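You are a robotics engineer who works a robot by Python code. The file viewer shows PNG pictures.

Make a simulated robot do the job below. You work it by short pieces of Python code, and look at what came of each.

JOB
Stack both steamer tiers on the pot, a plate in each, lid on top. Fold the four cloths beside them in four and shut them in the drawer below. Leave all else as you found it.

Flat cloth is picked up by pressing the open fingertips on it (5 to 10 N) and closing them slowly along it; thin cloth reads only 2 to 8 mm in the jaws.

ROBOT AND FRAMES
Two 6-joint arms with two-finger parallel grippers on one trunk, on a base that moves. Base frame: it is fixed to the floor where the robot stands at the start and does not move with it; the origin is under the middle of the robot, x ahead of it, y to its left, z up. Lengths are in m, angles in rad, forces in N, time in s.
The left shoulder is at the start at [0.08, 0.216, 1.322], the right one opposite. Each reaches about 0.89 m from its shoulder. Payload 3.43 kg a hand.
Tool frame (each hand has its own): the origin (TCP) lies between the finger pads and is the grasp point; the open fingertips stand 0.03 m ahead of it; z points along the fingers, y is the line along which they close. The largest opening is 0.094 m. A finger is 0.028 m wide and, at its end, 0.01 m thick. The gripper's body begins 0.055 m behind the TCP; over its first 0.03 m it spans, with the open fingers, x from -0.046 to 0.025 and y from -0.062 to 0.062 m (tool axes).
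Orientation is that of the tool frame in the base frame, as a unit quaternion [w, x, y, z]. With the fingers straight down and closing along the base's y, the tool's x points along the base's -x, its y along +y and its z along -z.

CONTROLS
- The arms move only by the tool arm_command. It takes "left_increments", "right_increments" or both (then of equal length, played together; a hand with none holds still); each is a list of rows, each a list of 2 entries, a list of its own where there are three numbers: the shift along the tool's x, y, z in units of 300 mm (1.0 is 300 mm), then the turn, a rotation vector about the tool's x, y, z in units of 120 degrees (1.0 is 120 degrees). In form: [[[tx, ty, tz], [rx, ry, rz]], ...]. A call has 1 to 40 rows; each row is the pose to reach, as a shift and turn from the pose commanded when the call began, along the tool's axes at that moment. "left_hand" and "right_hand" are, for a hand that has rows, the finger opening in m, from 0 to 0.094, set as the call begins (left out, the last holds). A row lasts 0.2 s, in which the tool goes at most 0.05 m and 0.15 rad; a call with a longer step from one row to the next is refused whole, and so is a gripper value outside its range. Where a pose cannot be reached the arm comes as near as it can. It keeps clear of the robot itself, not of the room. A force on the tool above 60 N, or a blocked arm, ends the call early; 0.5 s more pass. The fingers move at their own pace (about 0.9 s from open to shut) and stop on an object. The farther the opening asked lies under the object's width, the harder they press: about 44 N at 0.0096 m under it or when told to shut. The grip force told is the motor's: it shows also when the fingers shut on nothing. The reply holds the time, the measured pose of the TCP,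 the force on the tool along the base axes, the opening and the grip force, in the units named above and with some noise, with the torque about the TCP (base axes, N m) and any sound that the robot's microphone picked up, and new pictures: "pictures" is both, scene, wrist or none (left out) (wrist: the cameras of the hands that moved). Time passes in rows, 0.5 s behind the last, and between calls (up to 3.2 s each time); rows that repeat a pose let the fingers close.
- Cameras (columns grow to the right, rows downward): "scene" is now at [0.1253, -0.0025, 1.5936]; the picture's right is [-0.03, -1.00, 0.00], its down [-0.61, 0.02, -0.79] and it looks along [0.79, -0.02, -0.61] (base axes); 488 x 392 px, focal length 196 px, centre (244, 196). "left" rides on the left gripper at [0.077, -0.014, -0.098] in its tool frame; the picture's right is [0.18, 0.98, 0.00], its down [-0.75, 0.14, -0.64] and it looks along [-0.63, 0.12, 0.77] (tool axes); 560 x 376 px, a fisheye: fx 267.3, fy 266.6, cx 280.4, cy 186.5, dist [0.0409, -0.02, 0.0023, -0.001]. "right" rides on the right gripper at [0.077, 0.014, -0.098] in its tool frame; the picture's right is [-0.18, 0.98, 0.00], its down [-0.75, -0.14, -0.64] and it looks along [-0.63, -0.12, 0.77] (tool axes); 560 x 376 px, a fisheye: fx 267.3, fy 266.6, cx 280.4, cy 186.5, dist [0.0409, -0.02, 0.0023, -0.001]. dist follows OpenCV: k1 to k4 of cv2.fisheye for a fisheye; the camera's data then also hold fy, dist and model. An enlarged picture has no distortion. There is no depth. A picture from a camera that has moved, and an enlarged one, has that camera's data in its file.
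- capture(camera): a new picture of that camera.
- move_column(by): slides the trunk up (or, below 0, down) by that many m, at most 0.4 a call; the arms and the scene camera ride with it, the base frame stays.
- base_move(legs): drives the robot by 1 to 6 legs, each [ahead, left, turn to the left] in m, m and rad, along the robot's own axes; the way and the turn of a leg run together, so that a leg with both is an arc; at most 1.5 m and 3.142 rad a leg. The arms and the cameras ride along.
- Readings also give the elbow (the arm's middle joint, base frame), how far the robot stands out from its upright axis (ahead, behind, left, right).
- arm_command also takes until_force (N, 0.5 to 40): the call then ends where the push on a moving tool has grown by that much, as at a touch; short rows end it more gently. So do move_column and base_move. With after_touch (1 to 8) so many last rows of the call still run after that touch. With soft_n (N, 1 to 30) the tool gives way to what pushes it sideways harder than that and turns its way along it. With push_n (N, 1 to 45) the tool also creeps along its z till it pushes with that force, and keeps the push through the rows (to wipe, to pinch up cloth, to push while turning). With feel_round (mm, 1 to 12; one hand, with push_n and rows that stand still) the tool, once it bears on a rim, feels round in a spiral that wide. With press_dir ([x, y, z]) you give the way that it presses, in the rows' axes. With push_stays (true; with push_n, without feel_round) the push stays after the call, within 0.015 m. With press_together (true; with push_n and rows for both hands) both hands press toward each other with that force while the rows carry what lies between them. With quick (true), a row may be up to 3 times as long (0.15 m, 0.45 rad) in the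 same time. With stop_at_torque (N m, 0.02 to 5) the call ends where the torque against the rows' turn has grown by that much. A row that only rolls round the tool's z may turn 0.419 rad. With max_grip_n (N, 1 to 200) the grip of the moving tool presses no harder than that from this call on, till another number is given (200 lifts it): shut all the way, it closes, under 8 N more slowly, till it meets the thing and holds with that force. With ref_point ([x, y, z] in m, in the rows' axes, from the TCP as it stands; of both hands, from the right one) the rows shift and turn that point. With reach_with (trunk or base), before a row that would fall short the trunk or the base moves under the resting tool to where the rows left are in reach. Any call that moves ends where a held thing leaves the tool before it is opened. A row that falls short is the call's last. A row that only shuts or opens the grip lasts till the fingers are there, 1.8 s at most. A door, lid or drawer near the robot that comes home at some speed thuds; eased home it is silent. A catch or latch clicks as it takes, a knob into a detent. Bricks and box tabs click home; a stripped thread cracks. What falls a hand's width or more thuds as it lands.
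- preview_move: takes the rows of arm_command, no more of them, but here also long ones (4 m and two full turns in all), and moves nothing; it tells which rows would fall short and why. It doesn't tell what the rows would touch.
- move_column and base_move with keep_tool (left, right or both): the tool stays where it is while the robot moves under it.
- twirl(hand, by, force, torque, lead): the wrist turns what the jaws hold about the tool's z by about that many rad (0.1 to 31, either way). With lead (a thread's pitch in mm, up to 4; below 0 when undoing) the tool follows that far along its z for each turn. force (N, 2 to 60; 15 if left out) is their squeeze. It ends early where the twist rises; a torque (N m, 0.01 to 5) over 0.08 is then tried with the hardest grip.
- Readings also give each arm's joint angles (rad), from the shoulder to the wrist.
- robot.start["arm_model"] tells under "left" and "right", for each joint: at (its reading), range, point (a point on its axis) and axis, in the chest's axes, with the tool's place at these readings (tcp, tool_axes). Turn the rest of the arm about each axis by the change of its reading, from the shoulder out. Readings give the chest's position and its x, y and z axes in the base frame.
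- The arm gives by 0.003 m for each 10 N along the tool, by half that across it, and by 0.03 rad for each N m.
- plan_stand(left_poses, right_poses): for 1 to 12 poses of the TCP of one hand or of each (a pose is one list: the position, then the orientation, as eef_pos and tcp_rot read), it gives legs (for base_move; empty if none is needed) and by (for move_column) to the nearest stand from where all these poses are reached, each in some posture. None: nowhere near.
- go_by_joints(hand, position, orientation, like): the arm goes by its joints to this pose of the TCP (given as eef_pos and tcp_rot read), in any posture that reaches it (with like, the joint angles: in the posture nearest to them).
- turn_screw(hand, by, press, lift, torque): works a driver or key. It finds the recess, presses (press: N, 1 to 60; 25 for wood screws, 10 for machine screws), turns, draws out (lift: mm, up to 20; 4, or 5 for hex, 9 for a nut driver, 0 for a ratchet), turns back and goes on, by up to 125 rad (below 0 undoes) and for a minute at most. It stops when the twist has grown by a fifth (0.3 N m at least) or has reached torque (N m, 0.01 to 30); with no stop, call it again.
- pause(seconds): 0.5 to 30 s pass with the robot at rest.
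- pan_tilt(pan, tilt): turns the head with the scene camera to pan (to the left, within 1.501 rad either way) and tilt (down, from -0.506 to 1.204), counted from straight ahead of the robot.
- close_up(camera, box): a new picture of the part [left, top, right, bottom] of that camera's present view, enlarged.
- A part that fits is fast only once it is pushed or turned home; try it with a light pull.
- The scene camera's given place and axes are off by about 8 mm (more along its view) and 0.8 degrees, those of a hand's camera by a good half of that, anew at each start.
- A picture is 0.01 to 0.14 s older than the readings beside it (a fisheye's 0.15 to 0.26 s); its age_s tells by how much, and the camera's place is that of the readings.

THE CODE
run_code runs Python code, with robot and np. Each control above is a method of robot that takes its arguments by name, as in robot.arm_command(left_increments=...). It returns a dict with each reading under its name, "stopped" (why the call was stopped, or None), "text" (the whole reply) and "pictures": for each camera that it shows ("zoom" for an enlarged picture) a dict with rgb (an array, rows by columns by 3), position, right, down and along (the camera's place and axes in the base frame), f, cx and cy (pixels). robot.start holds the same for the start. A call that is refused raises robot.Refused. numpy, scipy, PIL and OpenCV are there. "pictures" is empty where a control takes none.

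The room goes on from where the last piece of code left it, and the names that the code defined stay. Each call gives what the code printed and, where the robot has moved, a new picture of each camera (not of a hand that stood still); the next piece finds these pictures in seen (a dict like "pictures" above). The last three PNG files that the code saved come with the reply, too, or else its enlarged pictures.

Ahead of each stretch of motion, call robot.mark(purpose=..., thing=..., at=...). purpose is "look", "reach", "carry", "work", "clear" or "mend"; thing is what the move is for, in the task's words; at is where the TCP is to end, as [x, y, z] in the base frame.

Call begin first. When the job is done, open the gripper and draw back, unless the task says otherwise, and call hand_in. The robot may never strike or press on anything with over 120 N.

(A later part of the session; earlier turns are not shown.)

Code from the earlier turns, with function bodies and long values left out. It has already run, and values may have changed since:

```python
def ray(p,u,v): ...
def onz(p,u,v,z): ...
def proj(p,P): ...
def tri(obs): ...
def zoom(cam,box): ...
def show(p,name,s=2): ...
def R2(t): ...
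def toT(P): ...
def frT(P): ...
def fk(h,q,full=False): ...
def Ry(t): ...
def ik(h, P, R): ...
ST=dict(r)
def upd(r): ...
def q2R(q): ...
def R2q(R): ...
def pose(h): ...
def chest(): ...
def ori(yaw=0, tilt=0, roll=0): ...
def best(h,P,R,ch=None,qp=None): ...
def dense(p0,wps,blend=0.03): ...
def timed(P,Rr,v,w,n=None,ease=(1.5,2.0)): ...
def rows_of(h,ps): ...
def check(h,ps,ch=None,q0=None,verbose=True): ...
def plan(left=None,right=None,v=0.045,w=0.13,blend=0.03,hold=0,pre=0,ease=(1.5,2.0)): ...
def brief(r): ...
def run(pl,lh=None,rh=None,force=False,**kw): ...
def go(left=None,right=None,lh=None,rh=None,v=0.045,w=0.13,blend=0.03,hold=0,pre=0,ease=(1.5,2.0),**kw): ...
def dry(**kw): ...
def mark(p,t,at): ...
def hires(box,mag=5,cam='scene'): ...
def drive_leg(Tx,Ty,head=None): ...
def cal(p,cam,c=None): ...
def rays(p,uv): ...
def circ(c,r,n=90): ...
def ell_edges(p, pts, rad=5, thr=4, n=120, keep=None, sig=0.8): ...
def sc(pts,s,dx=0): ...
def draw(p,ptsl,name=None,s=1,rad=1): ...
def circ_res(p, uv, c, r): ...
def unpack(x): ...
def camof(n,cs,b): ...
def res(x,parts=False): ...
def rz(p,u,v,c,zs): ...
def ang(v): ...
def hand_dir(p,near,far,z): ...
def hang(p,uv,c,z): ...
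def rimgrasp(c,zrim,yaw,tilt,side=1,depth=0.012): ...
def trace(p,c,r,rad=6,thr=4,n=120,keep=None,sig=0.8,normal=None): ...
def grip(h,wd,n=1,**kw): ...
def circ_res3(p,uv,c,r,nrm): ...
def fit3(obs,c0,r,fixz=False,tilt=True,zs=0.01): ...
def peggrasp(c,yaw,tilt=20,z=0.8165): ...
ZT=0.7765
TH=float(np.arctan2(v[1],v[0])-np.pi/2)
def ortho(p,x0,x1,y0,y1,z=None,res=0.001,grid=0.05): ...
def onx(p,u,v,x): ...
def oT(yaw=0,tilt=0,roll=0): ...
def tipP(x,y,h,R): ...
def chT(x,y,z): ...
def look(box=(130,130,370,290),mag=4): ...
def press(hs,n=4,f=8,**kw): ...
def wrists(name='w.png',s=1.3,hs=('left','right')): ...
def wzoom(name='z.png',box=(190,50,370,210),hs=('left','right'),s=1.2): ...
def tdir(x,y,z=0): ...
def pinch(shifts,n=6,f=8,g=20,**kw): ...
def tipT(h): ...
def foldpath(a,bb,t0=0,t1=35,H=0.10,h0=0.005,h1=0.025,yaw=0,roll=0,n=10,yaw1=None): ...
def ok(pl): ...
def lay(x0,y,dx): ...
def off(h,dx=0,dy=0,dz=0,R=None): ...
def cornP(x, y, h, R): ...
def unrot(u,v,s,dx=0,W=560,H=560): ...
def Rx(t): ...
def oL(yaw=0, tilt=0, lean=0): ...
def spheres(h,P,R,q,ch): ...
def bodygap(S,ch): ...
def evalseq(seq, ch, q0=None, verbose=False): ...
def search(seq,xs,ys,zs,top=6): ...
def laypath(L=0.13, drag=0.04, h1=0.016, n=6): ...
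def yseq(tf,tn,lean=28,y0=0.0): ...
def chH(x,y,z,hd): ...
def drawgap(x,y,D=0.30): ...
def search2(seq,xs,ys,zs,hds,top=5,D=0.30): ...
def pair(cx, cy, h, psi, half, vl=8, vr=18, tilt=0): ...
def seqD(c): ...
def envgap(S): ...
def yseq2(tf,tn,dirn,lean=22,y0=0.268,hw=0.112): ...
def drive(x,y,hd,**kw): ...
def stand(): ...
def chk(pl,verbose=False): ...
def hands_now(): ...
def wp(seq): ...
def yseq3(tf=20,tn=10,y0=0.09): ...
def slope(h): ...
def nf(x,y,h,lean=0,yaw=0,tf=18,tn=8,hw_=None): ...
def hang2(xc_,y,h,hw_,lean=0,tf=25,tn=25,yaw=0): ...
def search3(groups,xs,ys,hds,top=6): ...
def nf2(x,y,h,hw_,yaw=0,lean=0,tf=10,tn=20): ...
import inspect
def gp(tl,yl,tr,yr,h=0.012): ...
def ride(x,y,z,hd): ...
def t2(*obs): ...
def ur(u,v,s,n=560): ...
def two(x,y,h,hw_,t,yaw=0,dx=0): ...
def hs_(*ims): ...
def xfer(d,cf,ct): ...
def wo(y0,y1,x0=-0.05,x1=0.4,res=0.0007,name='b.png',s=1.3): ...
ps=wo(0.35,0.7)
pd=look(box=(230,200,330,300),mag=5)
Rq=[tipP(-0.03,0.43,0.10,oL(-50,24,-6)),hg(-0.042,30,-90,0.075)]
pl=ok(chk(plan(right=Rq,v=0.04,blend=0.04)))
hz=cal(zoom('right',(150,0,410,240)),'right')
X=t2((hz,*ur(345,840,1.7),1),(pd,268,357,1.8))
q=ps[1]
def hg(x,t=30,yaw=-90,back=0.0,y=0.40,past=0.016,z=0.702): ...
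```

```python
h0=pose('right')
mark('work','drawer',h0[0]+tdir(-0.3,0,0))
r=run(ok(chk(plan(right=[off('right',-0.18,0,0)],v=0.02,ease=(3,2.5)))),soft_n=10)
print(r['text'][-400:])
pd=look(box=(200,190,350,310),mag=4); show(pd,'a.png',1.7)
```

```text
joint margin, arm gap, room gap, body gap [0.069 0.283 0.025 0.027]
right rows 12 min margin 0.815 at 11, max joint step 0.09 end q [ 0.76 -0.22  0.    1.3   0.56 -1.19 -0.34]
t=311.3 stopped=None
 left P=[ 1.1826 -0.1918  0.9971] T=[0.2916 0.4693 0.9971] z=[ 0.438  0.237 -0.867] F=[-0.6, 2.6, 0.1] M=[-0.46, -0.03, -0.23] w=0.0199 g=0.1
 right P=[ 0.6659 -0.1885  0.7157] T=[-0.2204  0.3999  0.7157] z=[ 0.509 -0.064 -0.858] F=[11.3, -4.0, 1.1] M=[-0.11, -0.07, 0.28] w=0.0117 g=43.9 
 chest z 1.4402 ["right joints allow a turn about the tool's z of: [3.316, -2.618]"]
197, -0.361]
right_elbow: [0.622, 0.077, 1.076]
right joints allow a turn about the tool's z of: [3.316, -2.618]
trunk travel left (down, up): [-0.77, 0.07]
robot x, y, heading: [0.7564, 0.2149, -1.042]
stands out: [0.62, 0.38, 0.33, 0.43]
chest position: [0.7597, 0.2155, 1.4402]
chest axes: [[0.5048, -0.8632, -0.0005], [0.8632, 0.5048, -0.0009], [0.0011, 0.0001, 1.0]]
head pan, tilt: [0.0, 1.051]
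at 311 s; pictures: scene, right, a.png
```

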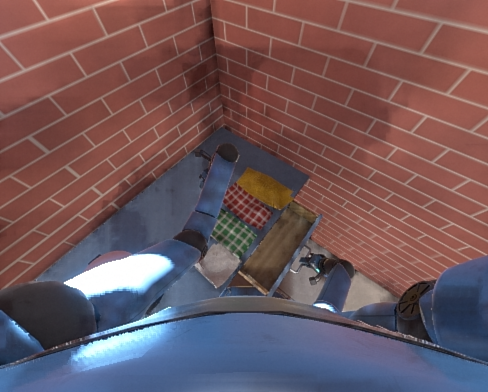

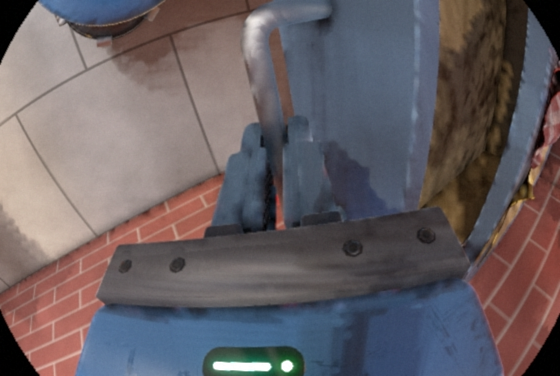

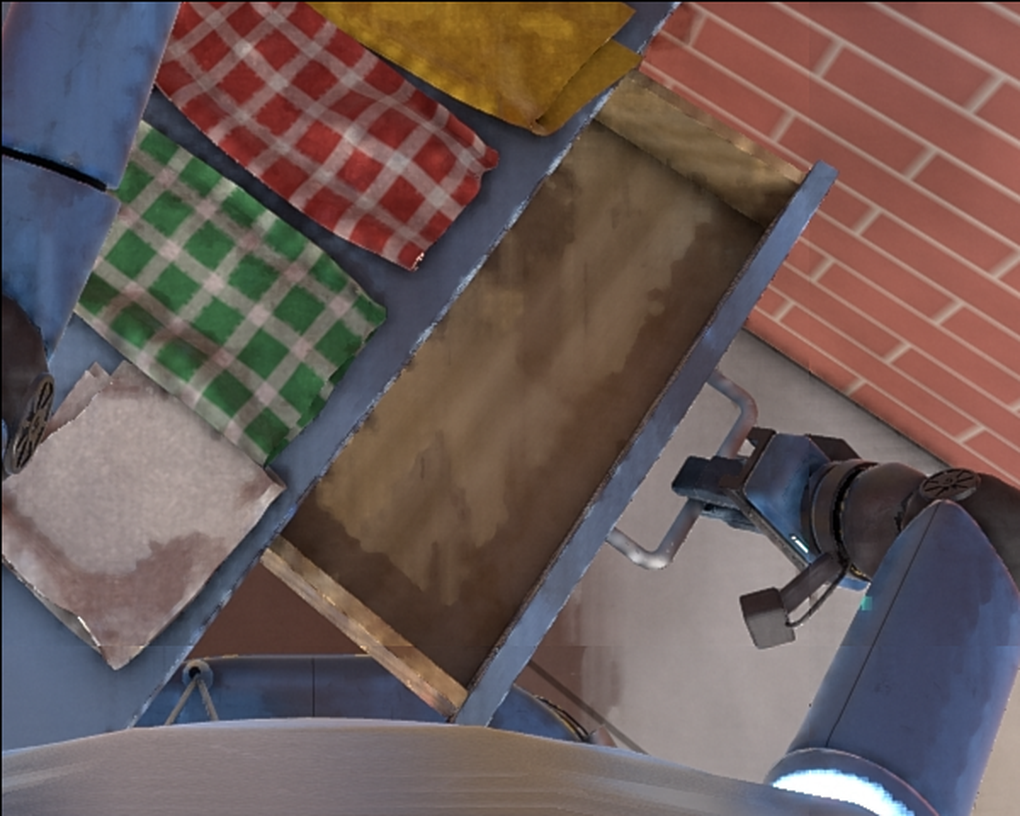

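```python
pl=ok(chk(plan(right=[(h0[0]+tdir(-0.305,0,0),h0[1])],v=0.012,ease=(1.5,2))))
r=run(pl,until_force=18)
D=-(toT(pose('right')[0])[0]-toT(h0[0])[0]); print('D',D)
pd=look(box=(200,190,380,310),mag=4); show(pd,'a.png',1.5)
```

```text
joint margin, arm gap, room gap, body gap [0.068 0.282 0.148 0.028]
right rows 13 min margin 0.594 at 12, max joint step 0.05 end q [ 1.26 -0.11  0.    1.19  0.43 -1.41 -0.74]
t=316.8 stopped=None
 left P=[ 1.1825 -0.1922  0.997 ] T=[0.2915 0.4689 0.997 ] z=[ 0.438  0.237 -0.867] F=[-1.0, 2.0, -0.3] M=[-0.39, -0.07, -0.2] w=0.0199 g=0.1
 right P=[ 0.5397 -0.1705  0.7159] T=[-0.3479  0.4     0.7159] z=[ 0.502 -0.061 -0.863] F=[11.9, -3.5, 0.5] M=[-0.18, 0.1, 0.19] w=0.0117 g=44.0 
 chest z 1.4402 ["right joints allow a turn about the tool's z of: [3.665, -2.269]"]
D 0.30525795899368713
at 317 s; pictures: scene, right, a.png
```

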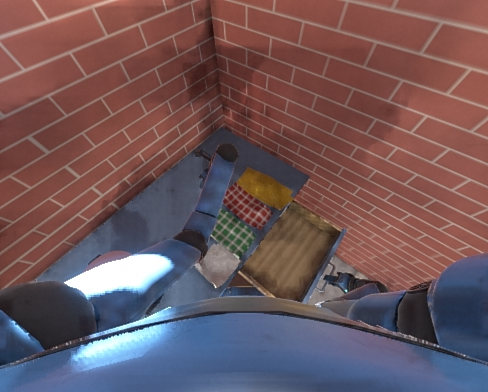

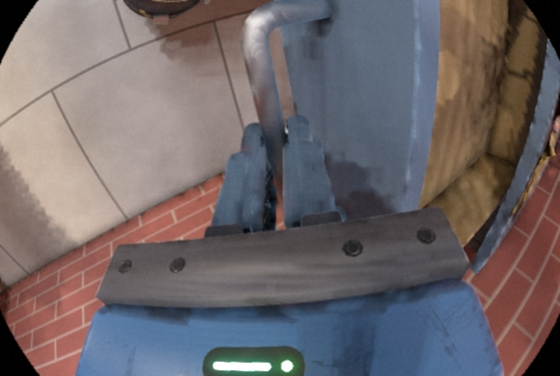

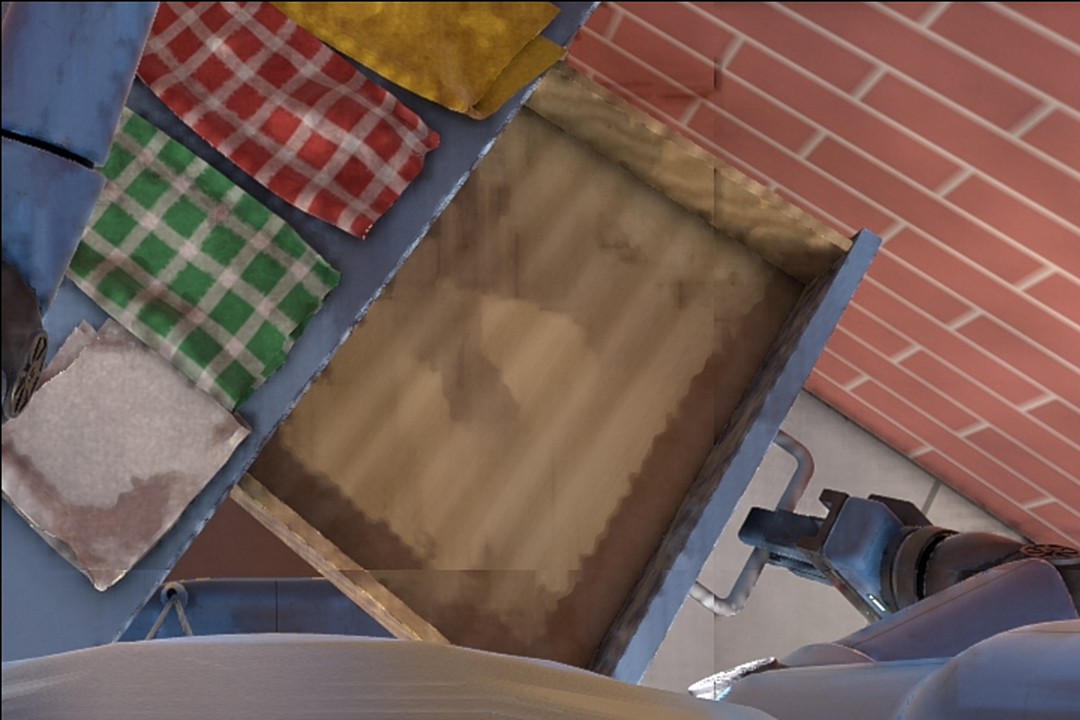

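```python
for nm,(u,v),z in [('front top right outer',(881,238),0.75),('front top right inner',(862,228),0.75),('side top at front',(848,250),0.737),('floor corner',(805,285),0.66),('floor right at table',(525,105),0.66),('left top inner',(447,643),0.737),('left top inner2',(247,473),0.737),('left top outer',(231,494),0.737),('front top left',(612,675),0.75)]:
    print(nm,np.round(toT(onz(pd,u/1.5,v/1.5,z)),3))
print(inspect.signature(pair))
for t in (0,20):
  d=pair(0.17,0.5,0.01,90,0.042,13,13,t)
  for h in d: print(h,toT(d[h][0]+0.03*d[h][1][:,2]),np.round(R2(-TH)@d[h][1],3).T.tolist())
  print(evalseq([d],chH(-0.49,0.45,1.33,0)))
```

```text
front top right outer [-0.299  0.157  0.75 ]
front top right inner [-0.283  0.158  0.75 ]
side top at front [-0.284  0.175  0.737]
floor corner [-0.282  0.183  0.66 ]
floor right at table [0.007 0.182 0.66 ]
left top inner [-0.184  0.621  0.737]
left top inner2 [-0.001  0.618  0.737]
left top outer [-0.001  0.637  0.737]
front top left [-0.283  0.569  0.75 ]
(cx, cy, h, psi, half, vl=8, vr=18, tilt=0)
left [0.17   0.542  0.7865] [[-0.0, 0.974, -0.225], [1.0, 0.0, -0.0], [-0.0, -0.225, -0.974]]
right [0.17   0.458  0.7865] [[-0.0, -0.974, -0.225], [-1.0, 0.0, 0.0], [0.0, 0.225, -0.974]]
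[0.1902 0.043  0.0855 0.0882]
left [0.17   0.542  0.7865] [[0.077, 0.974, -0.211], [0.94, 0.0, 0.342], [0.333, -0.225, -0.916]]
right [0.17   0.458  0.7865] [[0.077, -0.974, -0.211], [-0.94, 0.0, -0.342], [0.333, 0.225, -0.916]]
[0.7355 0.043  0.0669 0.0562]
at 317 s; pictures: none, as the robot has not moved
```

```python
HF=0.658-ZT
def sb(x,y,h,t=0,half=0.042,v=11): return pair(x,y,h,90,half,v,v,t)
def dgap(x,y,D=0.305):
    a=np.hypot(max(0.003-D-x,0),max(0.15-y,0,y-0.647)); b=np.hypot(max(-0.043-D-x,0),max(0.33-y,0,y-0.475)); return min(a,b)
jobs={'green':((0.167,0.525),0.505),'red':((0.172,0.37),0.29),'yellow':((0.155,0.225),0.29),'beige':((0.03,0.668),0.505)}
def jseq(nm):
    (x,y),yd=jobs[nm]
    return [sb(x,y,0.006),sb(x-0.02,y,0.07,6),sb(x-0.06,y,0.16,20),sb(-0.035,yd,0.15,10),sb(-0.04,yd,HF+0.13,0),sb(-0.10,yd,HF+0.075,10),sb(-0.165,yd,HF+0.025,22)]
for st in [(-0.495,0.40,0),(-0.495,0.45,0),(-0.48,0.53,0),(-0.465,0.57,-5),(-0.48,0.27,0)]:
    print(st,round(dgap(*st[:2]),3))
    for z in (1.30,1.33,1.36,1.39):
        print('  ',z,{nm:[round(float(evalseq([d],chH(st[0],st[1],z,st[2]))[0]),2) for d in jseq(nm)] for nm in jobs})
```

```text
(-0.495, 0.4, 0) 0.147
   1.3 {'green': [-1.0, 0.23, 0.1, -0.18, 0.09, 0.44, 0.58], 'red': [0.38, 0.29, 0.15, -0.19, 0.09, 0.43, 0.57], 'yellow': [-1.0, 0.19, 0.07, -0.19, 0.09, 0.43, 0.57], 'beige': [0.12, -0.01, -0.11, -0.18, 0.09, 0.44, 0.58]}
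   1.33 {'green': [-1.0, 0.31, 0.18, -0.09, 0.18, 0.53, 0.66], 'red': [-1.0, 0.37, 0.23, -0.09, 0.18, 0.53, 0.65], 'yellow': [-1.0, 0.27, 0.15, -0.09, 0.18, 0.53, 0.65], 'beige': [0.21, 0.07, -0.02, -0.09, 0.18, 0.53, 0.66]}
   1.36 {'green': [-1.0, 0.4, 0.27, 0.01, 0.27, 0.62, 0.68], 'red': [-1.0, 0.46, 0.31, 0.01, 0.27, 0.62, 0.68], 'yellow': [-1.0, 0.36, 0.23, 0.01, 0.27, 0.62, 0.68], 'beige': [-1.0, 0.16, 0.08, 0.01, 0.27, 0.62, 0.68]}
   1.39 {'green': [-1.0, 0.38, 0.35, 0.11, 0.36, 0.71, 0.72], 'red': [-1.0, 0.56, 0.4, 0.1, 0.36, 0.71, 0.72], 'yellow': [-1.0, 0.1, 0.32, 0.1, 0.36, 0.71, 0.72], 'beige': [-1.0, 0.25, 0.17, 0.11, 0.36, 0.71, 0.72]}
(-0.495, 0.45, 0) 0.147
   1.3 {'green': [0.23, 0.25, 0.12, -0.16, 0.12, 0.46, 0.6], 'red': [-1.0, 0.26, 0.13, -0.21, 0.06, 0.4, 0.58], 'yellow': [-1.0, 0.18, 0.06, -0.21, 0.06, 0.4, 0.58], 'beige': [0.12, -0.0, -0.09, -0.16, 0.12, 0.46, 0.6]}
   1.33 {'green': [-1.0, 0.33, 0.2, -0.06, 0.21, 0.55, 0.69], 'red': [-1.0, 0.34, 0.21, -0.11, 0.15, 0.49, 0.66], 'yellow': [-1.0, 0.14, 0.14, -0.11, 0.15, 0.49, 0.66], 'beige': [0.21, 0.08, 0.01, -0.06, 0.21, 0.55, 0.69]}
   1.36 {'green': [-1.0, 0.42, 0.29, 0.04, 0.3, 0.65, 0.72], 'red': [-1.0, 0.43, 0.29, -0.02, 0.24, 0.58, 0.69], 'yellow': [-1.0, -1.0, 0.22, -0.02, 0.24, 0.58, 0.69], 'beige': [0.3, 0.17, 0.1, 0.04, 0.3, 0.65, 0.72]}
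   1.39 {'green': [-1.0, 0.52, 0.37, 0.13, 0.39, 0.74, 0.75], 'red': [-1.0, 0.53, 0.37, 0.08, 0.34, 0.67, 0.72], 'yellow': [-1.0, -1.0, 0.3, 0.08, 0.34, 0.67, 0.72], 'beige': [0.27, 0.26, 0.2, 0.13, 0.39, 0.74, 0.75]}
(-0.48, 0.53, 0) 0.143
   1.3 {'green': [0.46, 0.27, 0.14, -0.15, 0.13, 0.48, 0.6], 'red': [-1.0, 0.2, 0.07, -0.25, 0.02, 0.33, 0.61], 'yellow': [-1.0, -1.0, 0.03, -0.25, 0.02, 0.33, 0.61], 'beige': [0.13, 0.01, -0.06, -0.15, 0.13, 0.48, 0.6]}
   1.33 {'green': [0.5, 0.35, 0.22, -0.05, 0.22, 0.57, 0.7], 'red': [-1.0, 0.28, 0.16, -0.16, 0.11, 0.42, 0.65], 'yellow': [-1.0, -1.0, 0.11, -0.16, 0.11, 0.42, 0.65], 'beige': [0.22, 0.1, 0.04, -0.05, 0.22, 0.57, 0.7]}
   1.36 {'green': [0.28, 0.44, 0.3, 0.04, 0.31, 0.66, 0.72], 'red': [-1.0, 0.37, 0.24, -0.06, 0.2, 0.51, 0.61], 'yellow': [-1.0, -1.0, 0.19, -0.06, 0.2, 0.51, 0.61], 'beige': [0.31, 0.19, 0.15, 0.04, 0.31, 0.66, 0.72]}
   1.39 {'green': [-1.0, 0.53, 0.39, 0.14, 0.4, 0.76, 0.76], 'red': [-1.0, 0.26, 0.32, 0.03, 0.3, 0.6, 0.57], 'yellow': [-1.0, -1.0, 0.27, 0.03, 0.3, 0.6, 0.57], 'beige': [0.41, 0.28, 0.25, 0.14, 0.4, 0.76, 0.76]}
(-0.465, 0.57, -5) 0.151
   1.3 {'green': [0.41, 0.24, 0.12, -0.17, 0.11, 0.46, 0.58], 'red': [-1.0, 0.2, 0.07, -0.26, 0.02, 0.3, 0.59], 'yellow': [-1.0, -1.0, 0.04, -0.26, 0.02, 0.3, 0.59], 'beige': [0.12, 0.0, -0.06, -0.17, 0.11, 0.46, 0.58]}
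   1.33 {'green': [0.51, 0.32, 0.2, -0.07, 0.2, 0.56, 0.66], 'red': [-1.0, 0.28, 0.15, -0.17, 0.11, 0.39, 0.55], 'yellow': [-1.0, -1.0, 0.11, -0.17, 0.11, 0.39, 0.55], 'beige': [0.21, 0.1, 0.06, -0.07, 0.2, 0.56, 0.66]}
   1.36 {'green': [0.35, 0.41, 0.29, 0.03, 0.29, 0.65, 0.69], 'red': [-1.0, 0.37, 0.23, -0.07, 0.2, 0.48, 0.51], 'yellow': [-1.0, -1.0, 0.19, -0.07, 0.2, 0.48, 0.51], 'beige': [0.3, 0.19, 0.17, 0.03, 0.29, 0.65, 0.69]}
   1.39 {'green': [-1.0, 0.5, 0.37, 0.13, 0.39, 0.74, 0.73], 'red': [-1.0, 0.44, 0.32, 0.02, 0.29, 0.58, 0.47], 'yellow': [-1.0, -1.0, 0.27, 0.02, 0.29, 0.58, 0.47], 'beige': [0.39, 0.28, 0.27, 0.13, 0.39, 0.74, 0.73]}
(-0.48, 0.27, 0) 0.145
   1.3 {'green': [-1.0, -1.0, 0.05, -0.25, 0.02, 0.34, 0.6], 'red': [0.24, 0.22, 0.1, -0.15, 0.13, 0.48, 0.6], 'yellow': [0.39, 0.21, 0.1, -0.15, 0.13, 0.48, 0.6], 'beige': [-1.0, -1.0, -0.14, -0.25, 0.02, 0.34, 0.6]}
   1.33 {'green': [-1.0, -1.0, 0.13, -0.16, 0.11, 0.43, 0.67], 'red': [-1.0, 0.3, 0.18, -0.05, 0.22, 0.57, 0.71], 'yellow': [0.49, 0.3, 0.18, -0.05, 0.22, 0.57, 0.71], 'beige': [-1.0, -1.0, -0.06, -0.16, 0.11, 0.43, 0.67]}
   1.36 {'green': [-1.0, -1.0, 0.21, -0.06, 0.21, 0.52, 0.63], 'red': [-1.0, 0.39, 0.26, 0.05, 0.31, 0.66, 0.73], 'yellow': [0.3, 0.38, 0.27, 0.05, 0.31, 0.66, 0.73], 'beige': [-1.0, -1.0, 0.02, -0.06, 0.21, 0.52, 0.63]}
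   1.39 {'green': [-1.0, -1.0, 0.29, 0.03, 0.3, 0.61, 0.59], 'red': [-1.0, 0.48, 0.35, 0.14, 0.41, 0.76, 0.77], 'yellow': [-1.0, 0.47, 0.36, 0.14, 0.41, 0.76, 0.77], 'beige': [-1.0, -1.0, 0.1, 0.03, 0.3, 0.61, 0.59]}
at 317 s; pictures: none, as the robot has not moved
```

```python
def best(nms,xs,ys,hds,zs,top=5):
    out=[]
    for x in xs:
        for y in ys:
            if dgap(x,y)<0.149: continue
            for hd in hds:
                rs=[]
                for nm in nms:
                    (px,py),yd=jobs[nm]; sq=[sb(px,py,0.004),sb(px,py,0.035)]
                    es=[(min(e[0],5*(e[2]+0.02)),z,e) for z in zs for e in[evalseq(sq,chH(x,y,z,hd))]]; rs.append(max(es,key=lambda a:a[0]))
                out.append((min(a[0] for a in rs),x,y,hd,[(a[1],np.round(a[2],2).tolist()) for a in rs]))
    out.sort(key=lambda a:-a[0])
    for o in out[:top]: print(o[1:])
zs=[1.24,1.27,1.30,1.33,1.36,1.39]
best(['green','beige'],[-0.5,-0.485,-0.47],[0.45,0.52,0.58],[-8,0,8],zs)
print(); best(['red','yellow'],[-0.5],[0.34,0.37,0.40],[-15,-10,-5,0],zs)
print(); best(['red','yellow','green'],[-0.5],[0.36,0.39,0.42],[-10,-5,0],zs)
```

```text
(-0.485, 0.58, 0, [(1.3, [0.34, 0.03, 0.08, 0.08]), (1.39, [0.34, 0.03, 0.08, 0.04])])
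(-0.5, 0.52, 0, [(1.3, [0.44, 0.03, 0.08, 0.09]), (1.39, [0.33, 0.03, 0.08, 0.03])])
(-0.47, 0.58, 0, [(1.33, [0.39, 0.03, 0.08, 0.07]), (1.39, [0.33, 0.03, 0.08, 0.04])])
(-0.5, 0.45, 8, [(1.27, [0.33, 0.03, 0.08, 0.09]), (1.39, [0.36, 0.03, 0.08, 0.04])])
(-0.485, 0.58, -8, [(1.3, [0.35, 0.03, 0.08, 0.08]), (1.39, [0.31, 0.03, 0.08, 0.03])])

(-0.5, 0.37, -5, [(1.27, [0.29, 0.03, 0.08, 0.09]), (1.27, [0.28, 0.03, 0.08, 0.08])])
(-0.5, 0.34, 0, [(1.27, [0.33, 0.03, 0.08, 0.09]), (1.27, [0.23, 0.03, 0.08, 0.08])])
(-0.5, 0.4, -5, [(1.27, [0.33, 0.03, 0.08, 0.09]), (1.24, [0.19, 0.03, 0.08, 0.08])])
(-0.5, 0.34, -5, [(1.24, [0.19, 0.03, 0.08, 0.08]), (1.3, [0.38, 0.03, 0.08, 0.08])])
(-0.5, 0.4, -10, [(1.24, [0.19, 0.03, 0.08, 0.09]), (1.27, [0.35, 0.03, 0.08, 0.08])])

(-0.5, 0.36, -10, [(1.24, [-1.0, 0.03, 0.08, 0.08]), (1.27, [0.36, 0.03, 0.08, 0.08]), (1.24, [-1.0, 9.0, 0.08, 0.12])])
(-0.5, 0.36, -5, [(1.27, [0.25, 0.03, 0.08, 0.09]), (1.3, [0.29, 0.03, 0.08, 0.08]), (1.24, [-1.0, 9.0, 0.08, 0.11])])
(-0.5, 0.36, 0, [(1.3, [0.37, 0.03, 0.08, 0.09]), (1.24, [0.14, 0.03, 0.08, 0.07]), (1.24, [-1.0, 9.0, 0.08, 0.11])])
(-0.5, 0.39, -10, [(1.24, [0.18, 0.03, 0.08, 0.09]), (1.27, [0.35, 0.03, 0.08, 0.08]), (1.24, [-1.0, 9.0, 0.08, 0.11])])
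(-0.5, 0.39, -5, [(1.27, [0.32, 0.03, 0.08, 0.09]), (1.27, [0.28, 0.03, 0.08, 0.08]), (1.24, [-1.0, 9.0, 0.08, 0.11])])
at 317 s; pictures: none, as the robot has not moved
```

```python
SA=(-0.485,0.54,0)
hvA=sb(0.15,0.525,0.165,4)
pre_=xfer(hvA,chH(SA[0],SA[1],1.44,SA[2]),chest())
for h in pre_: print(h,toT(pre_[h][0]+0.03*pre_[h][1][:,2]))
P,R=pose('right')
Rq=[(P-0.06*R[:,2],R),tipP(-0.30,0.33,0.06,oL(-70,20,0)),tipP(-0.08,0.24,0.14,oL(-15,8,-8)),pre_['right']]
pl=chk(plan(right=Rq,left=[pre_['left']],v=0.045,blend=0.04,pre=2)); ok(pl)
mark('clear','drawer',pre_['right'][0])
r=run(pl,rh=0.03,lh=0.046)
```

```text
left [0.2306 0.3317 0.9412]
right [0.1648 0.2795 0.9412]
joint margin, arm gap, room gap, body gap [0.068 0.032 0.148 0.033]
Traceback (most recent call last):
  File "code8", line 75, in run
    m=check(h,ps)
  File "code8", line 56, in check
    q2,m=best(h,P,R,ch,q); ms.append(m)
         ~~~~^^^^^^^^^^^^
  File "code144", line 5, in best
    if dgap(x,y)<0.149: continue
       ~~~~^^^^^
  File "code143", line 4, in dgap
    a=np.hypot(max(0.003-D-x,0),max(0.15-y,0,y-0.647)); b=np.hypot(max(-0.043-D-x,0),max(0.33-y,0,y-0.475)); return min(a,b)
                                ~~~^^^^^^^^^^^^^^^^^^
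ValueError: The truth value of an array with more than one element is ambiguous. Use a.any() or a.all()
at 317 s; pictures: scene
```

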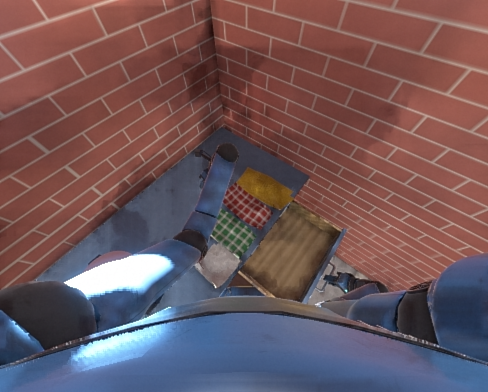

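```python
import linecache
import re
src=None
for i in range(0,145):
    L=linecache.getlines('code%d'%i)
    for k,l in enumerate(L):
        if l.startswith('def best(h'):
            j=k+1
            while j<len(L) and L[j].startswith(' '): j+=1
            src=''.join(L[k:j]); print(i,src)
best_stand=best
if src: exec(src,globals())
else:
    def best(h,P,R,ch=None,q=None):
        ch=chest() if ch is None else ch
        s=[a for a in ik(h,ch[1].T@(P-ch[0]),ch[1].T@R) if abs(a[0][0])<1.9 and a[0][5]<0.0]
        if not s: return None,-1
        return max(s,key=lambda a:a[1])
print(best('right',*pose('right'),None,np.array(ST['right_joint angles'])),ST['right_joint angles'])
```

```text
8 def best(h,P,R,ch=None,qp=None):
    C,Rc=ch if ch is not None else chest()
    s=ik(h,Rc.T@(np.array(P)-C),Rc.T@R)
    if not s: return None,-9
    if qp is None: qp=np.array(ST[h+'_joint angles'])
    return min(s,key=lambda a:np.abs(a[0]-qp).sum())

(array([ 1.2628, -0.1019,  0.    ,  1.1853,  0.432 , -1.4241, -0.7405]), np.float64(0.583065534870497)) [1.265, -0.098, 0.0, 1.173, 0.433, -1.419, -0.745]
at 317 s; pictures: none, as the robot has not moved
```

```python
r=run(pl,rh=0.046,lh=0.046) if False else None
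r=run(pl,rh=0.032,lh=0.046)
print(stand())
```

```text
left rows 23 min margin 0.068 at 3, max joint step 0.06 end q [-0.26  0.61  0.    1.1   0.17 -1.6  -1.3 ]
right rows 23 min margin 0.118 at 13, max joint step 0.16 end q [-0.21  0.59  0.    1.15  0.17 -1.62 -1.35]
t=323.4 stopped=None
 left P=[ 1.1068 -0.3151  0.9707] T=[0.2339 0.3366 0.9707] z=[-0.129 -0.156 -0.979] F=[0.4, 0.6, 0.3] M=[-0.08, 0.09, -0.15] w=0.0459 g=0.1
 right P=[ 1.0248 -0.3655  0.9621] T=[0.1598 0.2752 0.9621] z=[ 0.186  0.045 -0.982] F=[1.3, -1.9, 0.2] M=[0.21, 0.22, 0.12] w=0.0317 g=0.0 
 chest z 1.4402 ["left joints allow a turn about the tool's z of: [1.571, -4.189]", "right joints allow a turn about the tool's z of: [4.363, -1.571]"]
[ -0.1876   0.812  -51.617 ]
at 323 s; pictures: scene, right, left
```

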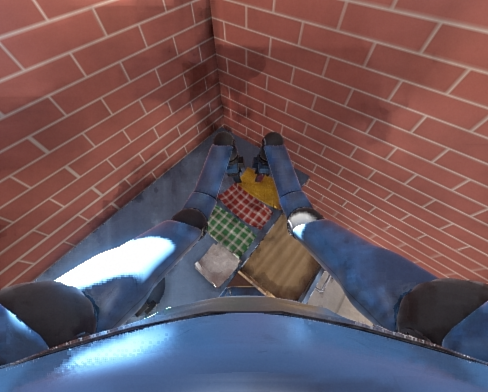

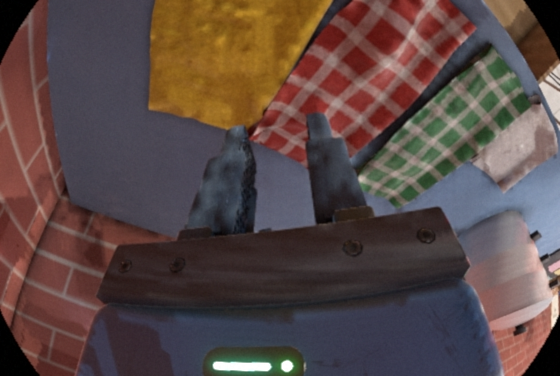

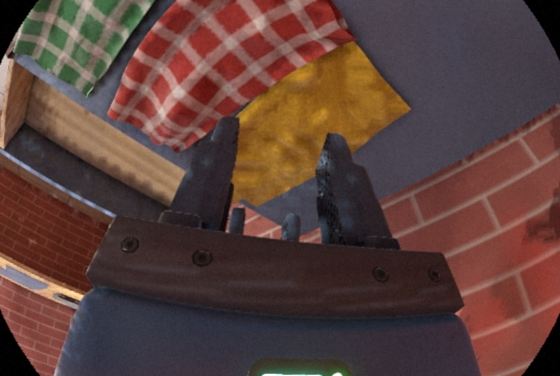

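```python
def legs_via(pts):
    x,y,t=ST['robot x, y, heading']; out=[]
    for Tx,Ty,hd in pts:
        G_=frT([Tx,Ty,0]); head=TH+np.radians(hd); dt=head-t
        d=R2(t+dt/2).T@(G_-np.array([x,y,0]))/np.sinc(dt/2/np.pi); out.append([float(d[0]),float(d[1]),float(dt)]); x,y,t=G_[0],G_[1],head
    return out
pts=[(-0.47,0.79,-24),SA]
s0=stand()
for a,b in [(s0,pts[0]),(pts[0],pts[1])]:
    for f in (0.33,0.66,1):
        q=np.array(a)+f*(np.array(b)-np.array(a)); d,c=ride(q[0],q[1],1.44,q[2]); print(np.round(q,2),round(dgap(q[0],q[1]),3),np.round(evalseq([d],c),3))
mark('reach','green cloth',sb(0.167,0.525,0.006)['right'][0])
r=upd(robot.base_move(legs=legs_via(pts))); brief(r); print(stand())
p=look(box=(160,150,330,300)); show(ortho(p,-0.35,0.4,0.1,0.8,res=0.0008),'a.png',1)
```

```text
[ -0.28   0.8  -42.5 ] 0.158 [0.409 0.033 0.189 0.07 ]
[ -0.37   0.8  -33.39] 0.167 [0.409 0.033 0.219 0.07 ]
[ -0.47   0.79 -24.  ] 0.221 [0.409 0.033 0.18  0.07 ]
[ -0.47   0.71 -16.08] 0.183 [0.409 0.033 0.174 0.07 ]
[-0.48  0.62 -8.16] 0.178 [0.409 0.033 0.172 0.07 ]
[-0.48  0.54  0.  ] 0.152 [0.409 0.033 0.176 0.07 ]
t=327.3 stopped=None
 left P=[ 1.0571 -0.0608  0.9709] T=[0.1489 0.5814 0.9709] z=[ 0.044 -0.199 -0.979] F=[0.4, 0.6, 0.9] M=[-0.12, 0.05, -0.16] w=0.0459 g=0.0
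 right P=[ 1.0463 -0.1566  0.9625] T=[0.1517 0.485  0.9625] z=[ 0.079  0.17  -0.982] F=[2.5, -0.8, 0.0] M=[0.15, 0.19, 0.24] w=0.0317 g=0.2 
 chest z 1.4402 
[-0.4845  0.5397  0.1783]
at 327 s; pictures: scene, right, left, a.png
```

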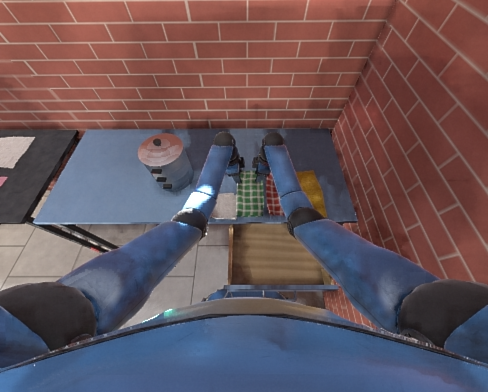

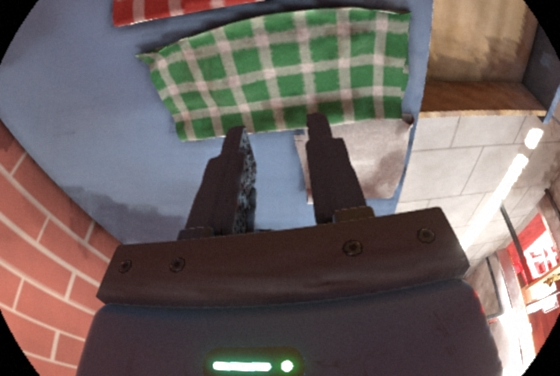

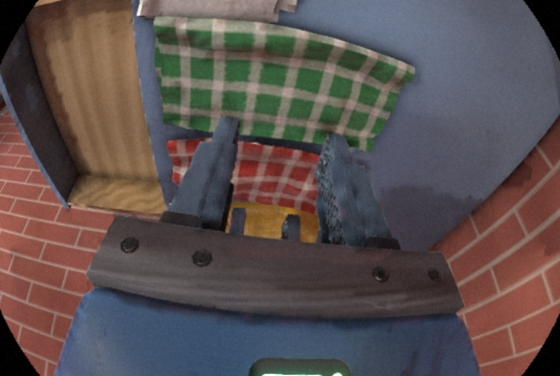

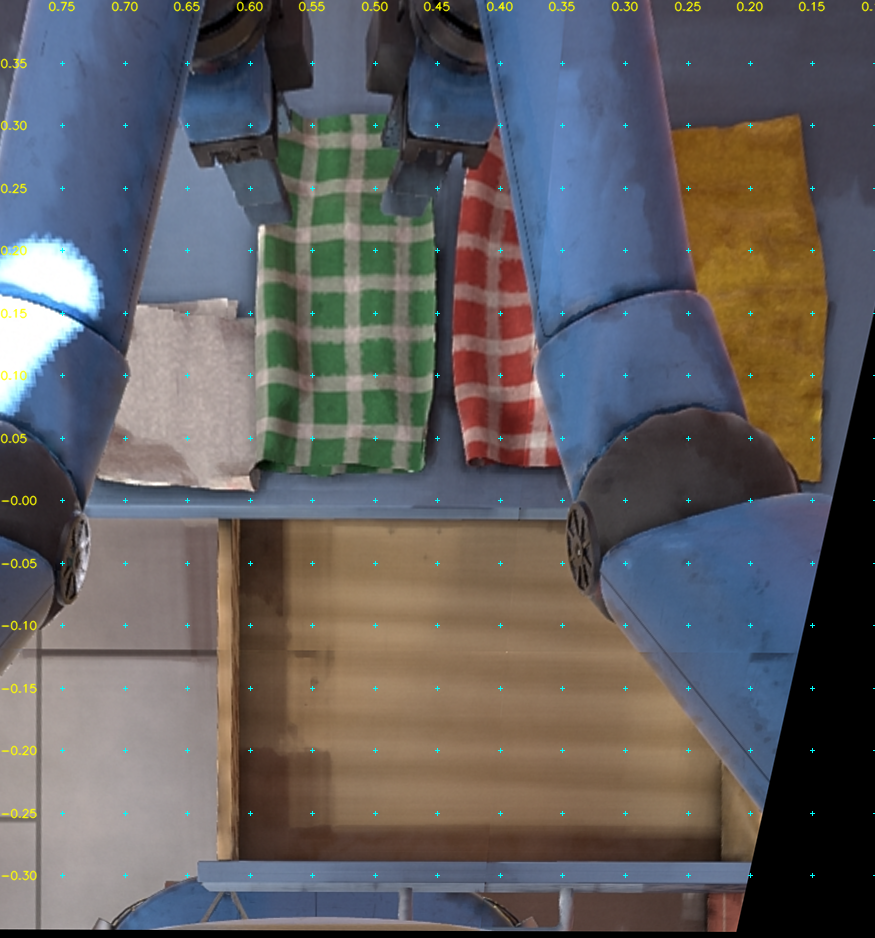

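```python
def sb(x,y,h,t=0,half=0.042,v=8): return pair(x,y,h,90,half,v,v,t)
sx,sy,sh=stand()
for z in (1.31,1.325,1.34): print(z,np.round(evalseq([sb(0.167,0.5235,0.004),sb(0.167,0.5235,0.03)],chH(sx,sy,z,sh)),3))
r=upd(robot.move_column(by=1.325-1.4402)); brief(r)
seq=[sb(0.167,0.5235,0.03),sb(0.167,0.5235,0.0125)]
r=run(ok(chk(plan(**wp(seq),v=0.02,blend=0.008,ease=(1.5,2.5)))),lh=0.046,rh=0.046)
r=press(['left','right'],4,8)
print(slope('left'),slope('right'))
wl,wr=wrists()
```

```text
1.31 [0.411 0.016 0.081 0.079]
1.325 [0.41  0.016 0.081 0.08 ]
1.34 [0.291 0.016 0.081 0.081]
t=329.3 stopped=None
 left P=[ 1.0572 -0.0632  0.8564] T=[0.1493 0.579  0.8564] z=[ 0.043 -0.198 -0.979] F=[0.3, 0.4, 1.3] M=[-0.09, -0.11, -0.08] w=0.0459 g=0.0
 right P=[ 1.0459 -0.1592  0.8474] T=[0.1517 0.4824 0.8474] z=[ 0.078  0.174 -0.982] F=[2.2, 0.8, -0.1] M=[0.06, 0.23, 0.27] w=0.0317 g=0.1 
 chest z 1.3255 
joint margin, arm gap, room gap, body gap [0.416 0.016 0.089 0.071]
left rows 5 min margin 0.425 at 0, max joint step 0.16 end q [-0.28  0.79  0.    0.67  0.14 -1.42 -1.31]
right rows 5 min margin 0.416 at 0, max joint step 0.13 end q [-0.21  0.73  0.    0.78  0.14 -1.48 -1.37]
t=330.7 stopped=None
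 left P=[ 1.0731 -0.0754  0.8183] T=[0.1668 0.5692 0.8183] z=[-0.022 -0.136 -0.991] F=[-0.9, -0.2, 1.7] M=[-0.09, -0.24, 0.01] w=0.0459 g=0.0
 right P=[ 1.0604 -0.1666  0.818 ] T=[0.1671 0.4771 0.818 ] z=[ 0.015  0.135 -0.991] F=[2.5, 0.1, -0.5] M=[0.1, 0.33, 0.28] w=0.0458 g=0.0 
 chest z 1.3255 ["left joints allow a turn about the tool's z of: [1.571, -4.189]", "right joints allow a turn about the tool's z of: [2.618, -1.571]"]
t=331.8 stopped=None
 left P=[ 1.0724 -0.0755  0.8141] T=[0.1661 0.569  0.8141] z=[-0.019 -0.136 -0.991] F=[1.4, -0.2, 5.1] M=[0.07, 0.14, -0.02] w=0.0458 g=0.0
 right P=[ 1.0613 -0.165   0.8138] T=[0.1677 0.4788 0.8138] z=[ 0.019  0.13  -0.991] F=[-0.8, -1.1, 8.2] M=[-0.1, 0.2, 0.13] w=0.0456 g=0.0 
 chest z 1.3256 ["left joints allow a turn about the tool's z of: [1.571, -2.618]", "right joints allow a turn about the tool's z of: [4.363, -1.571]"]
-0.00024613438937660936 -0.000456331296521284
at 332 s; pictures: scene, right, left, w.png
```

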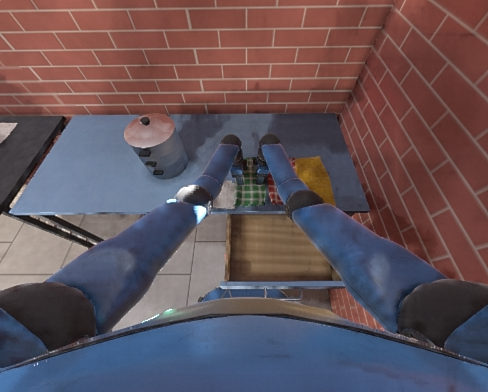

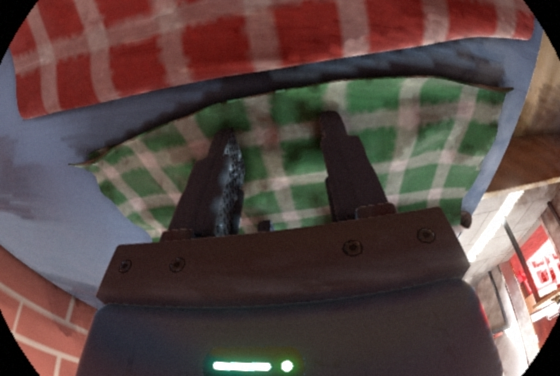

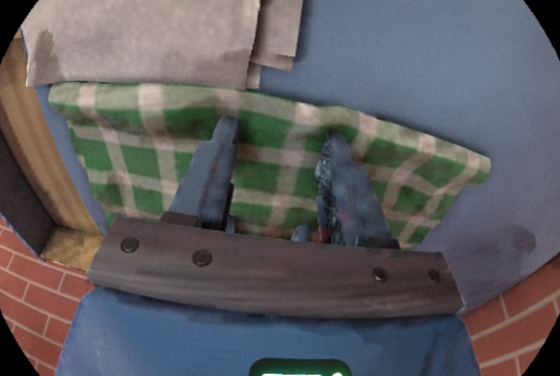

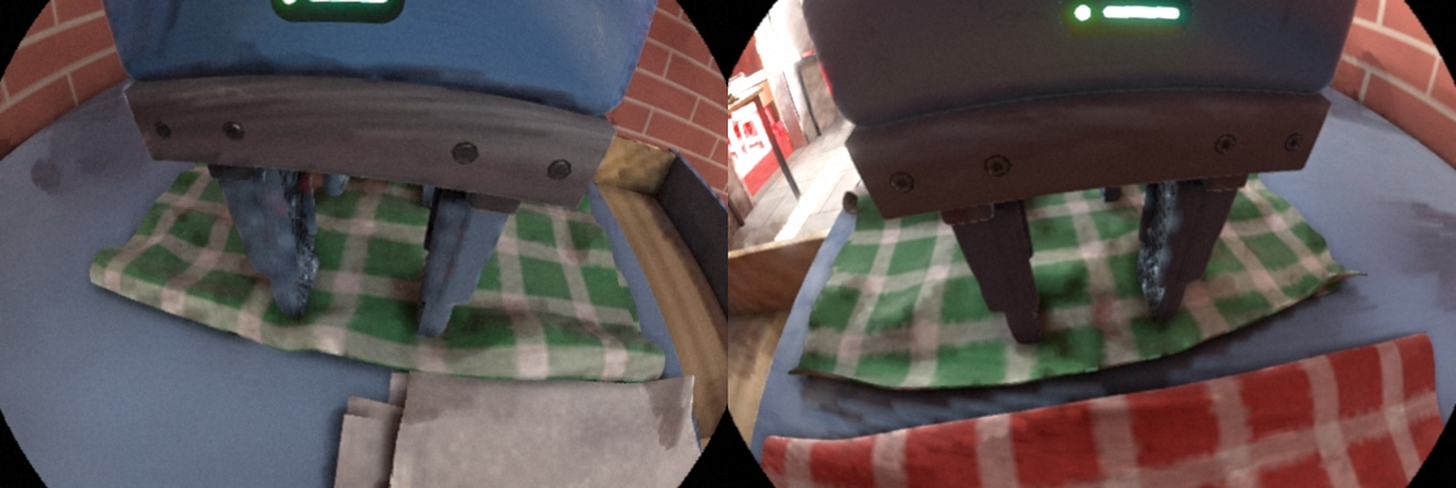

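```python
mark('work','green cloth',pose('right')[0])
r=pinch({'left':(0,0),'right':(0,0)},f=9)
wl,wr=wrists()
```

```text
t=335.7 stopped=None
 left P=[ 1.0724 -0.0766  0.8139] T=[0.1663 0.5679 0.8139] z=[-0.014 -0.133 -0.991] F=[-0.4, 1.8, 8.5] M=[-0.15, -0.08, -0.14] w=0.0023 g=22.4
 right P=[ 1.0611 -0.164   0.8138] T=[0.1674 0.4798 0.8138] z=[ 0.024  0.131 -0.991] F=[0.4, 1.2, 9.6] M=[0.12, 0.14, 0.09] w=0.0025 g=22.4 
 chest z 1.3254 ["left joints allow a turn about the tool's z of: [1.571, -2.618]", "right joints allow a turn about the tool's z of: [2.618, -1.571]"]
at 336 s; pictures: scene, right, left, w.png
```

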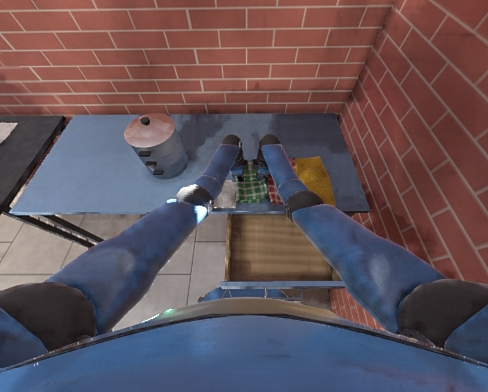

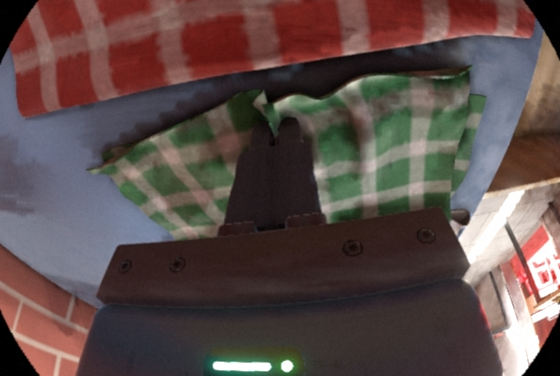

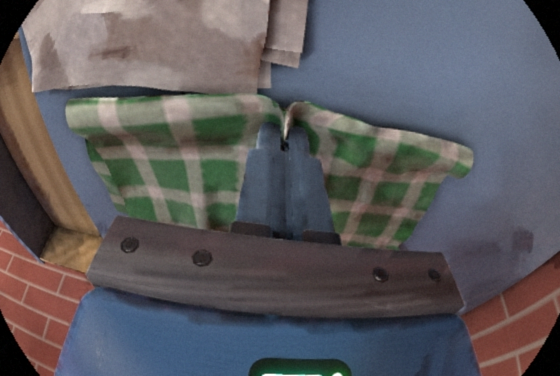

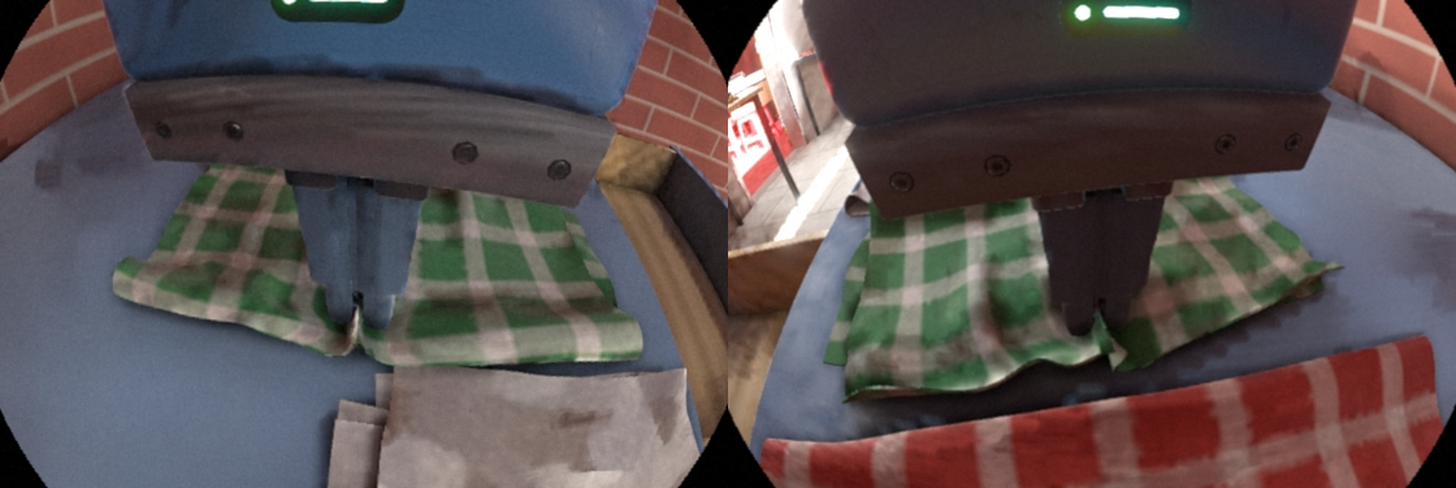

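```python
zl,zr=wzoom('z.png',box=(225,65,335,175),s=1.3)
a=zoom('right',(380,40,520,180)); b=zoom('right',(70,110,200,230)); show(hs_(np.rot90(a['rgb'],2),np.rot90(b['rgb'],2)),'a.png',1.2)
p=cal(zoom('scene',(225,150,285,215)),'scene'); show(p,'b.png',2)
```

```text
at 336 s; pictures: z.png, a.png, b.png
```

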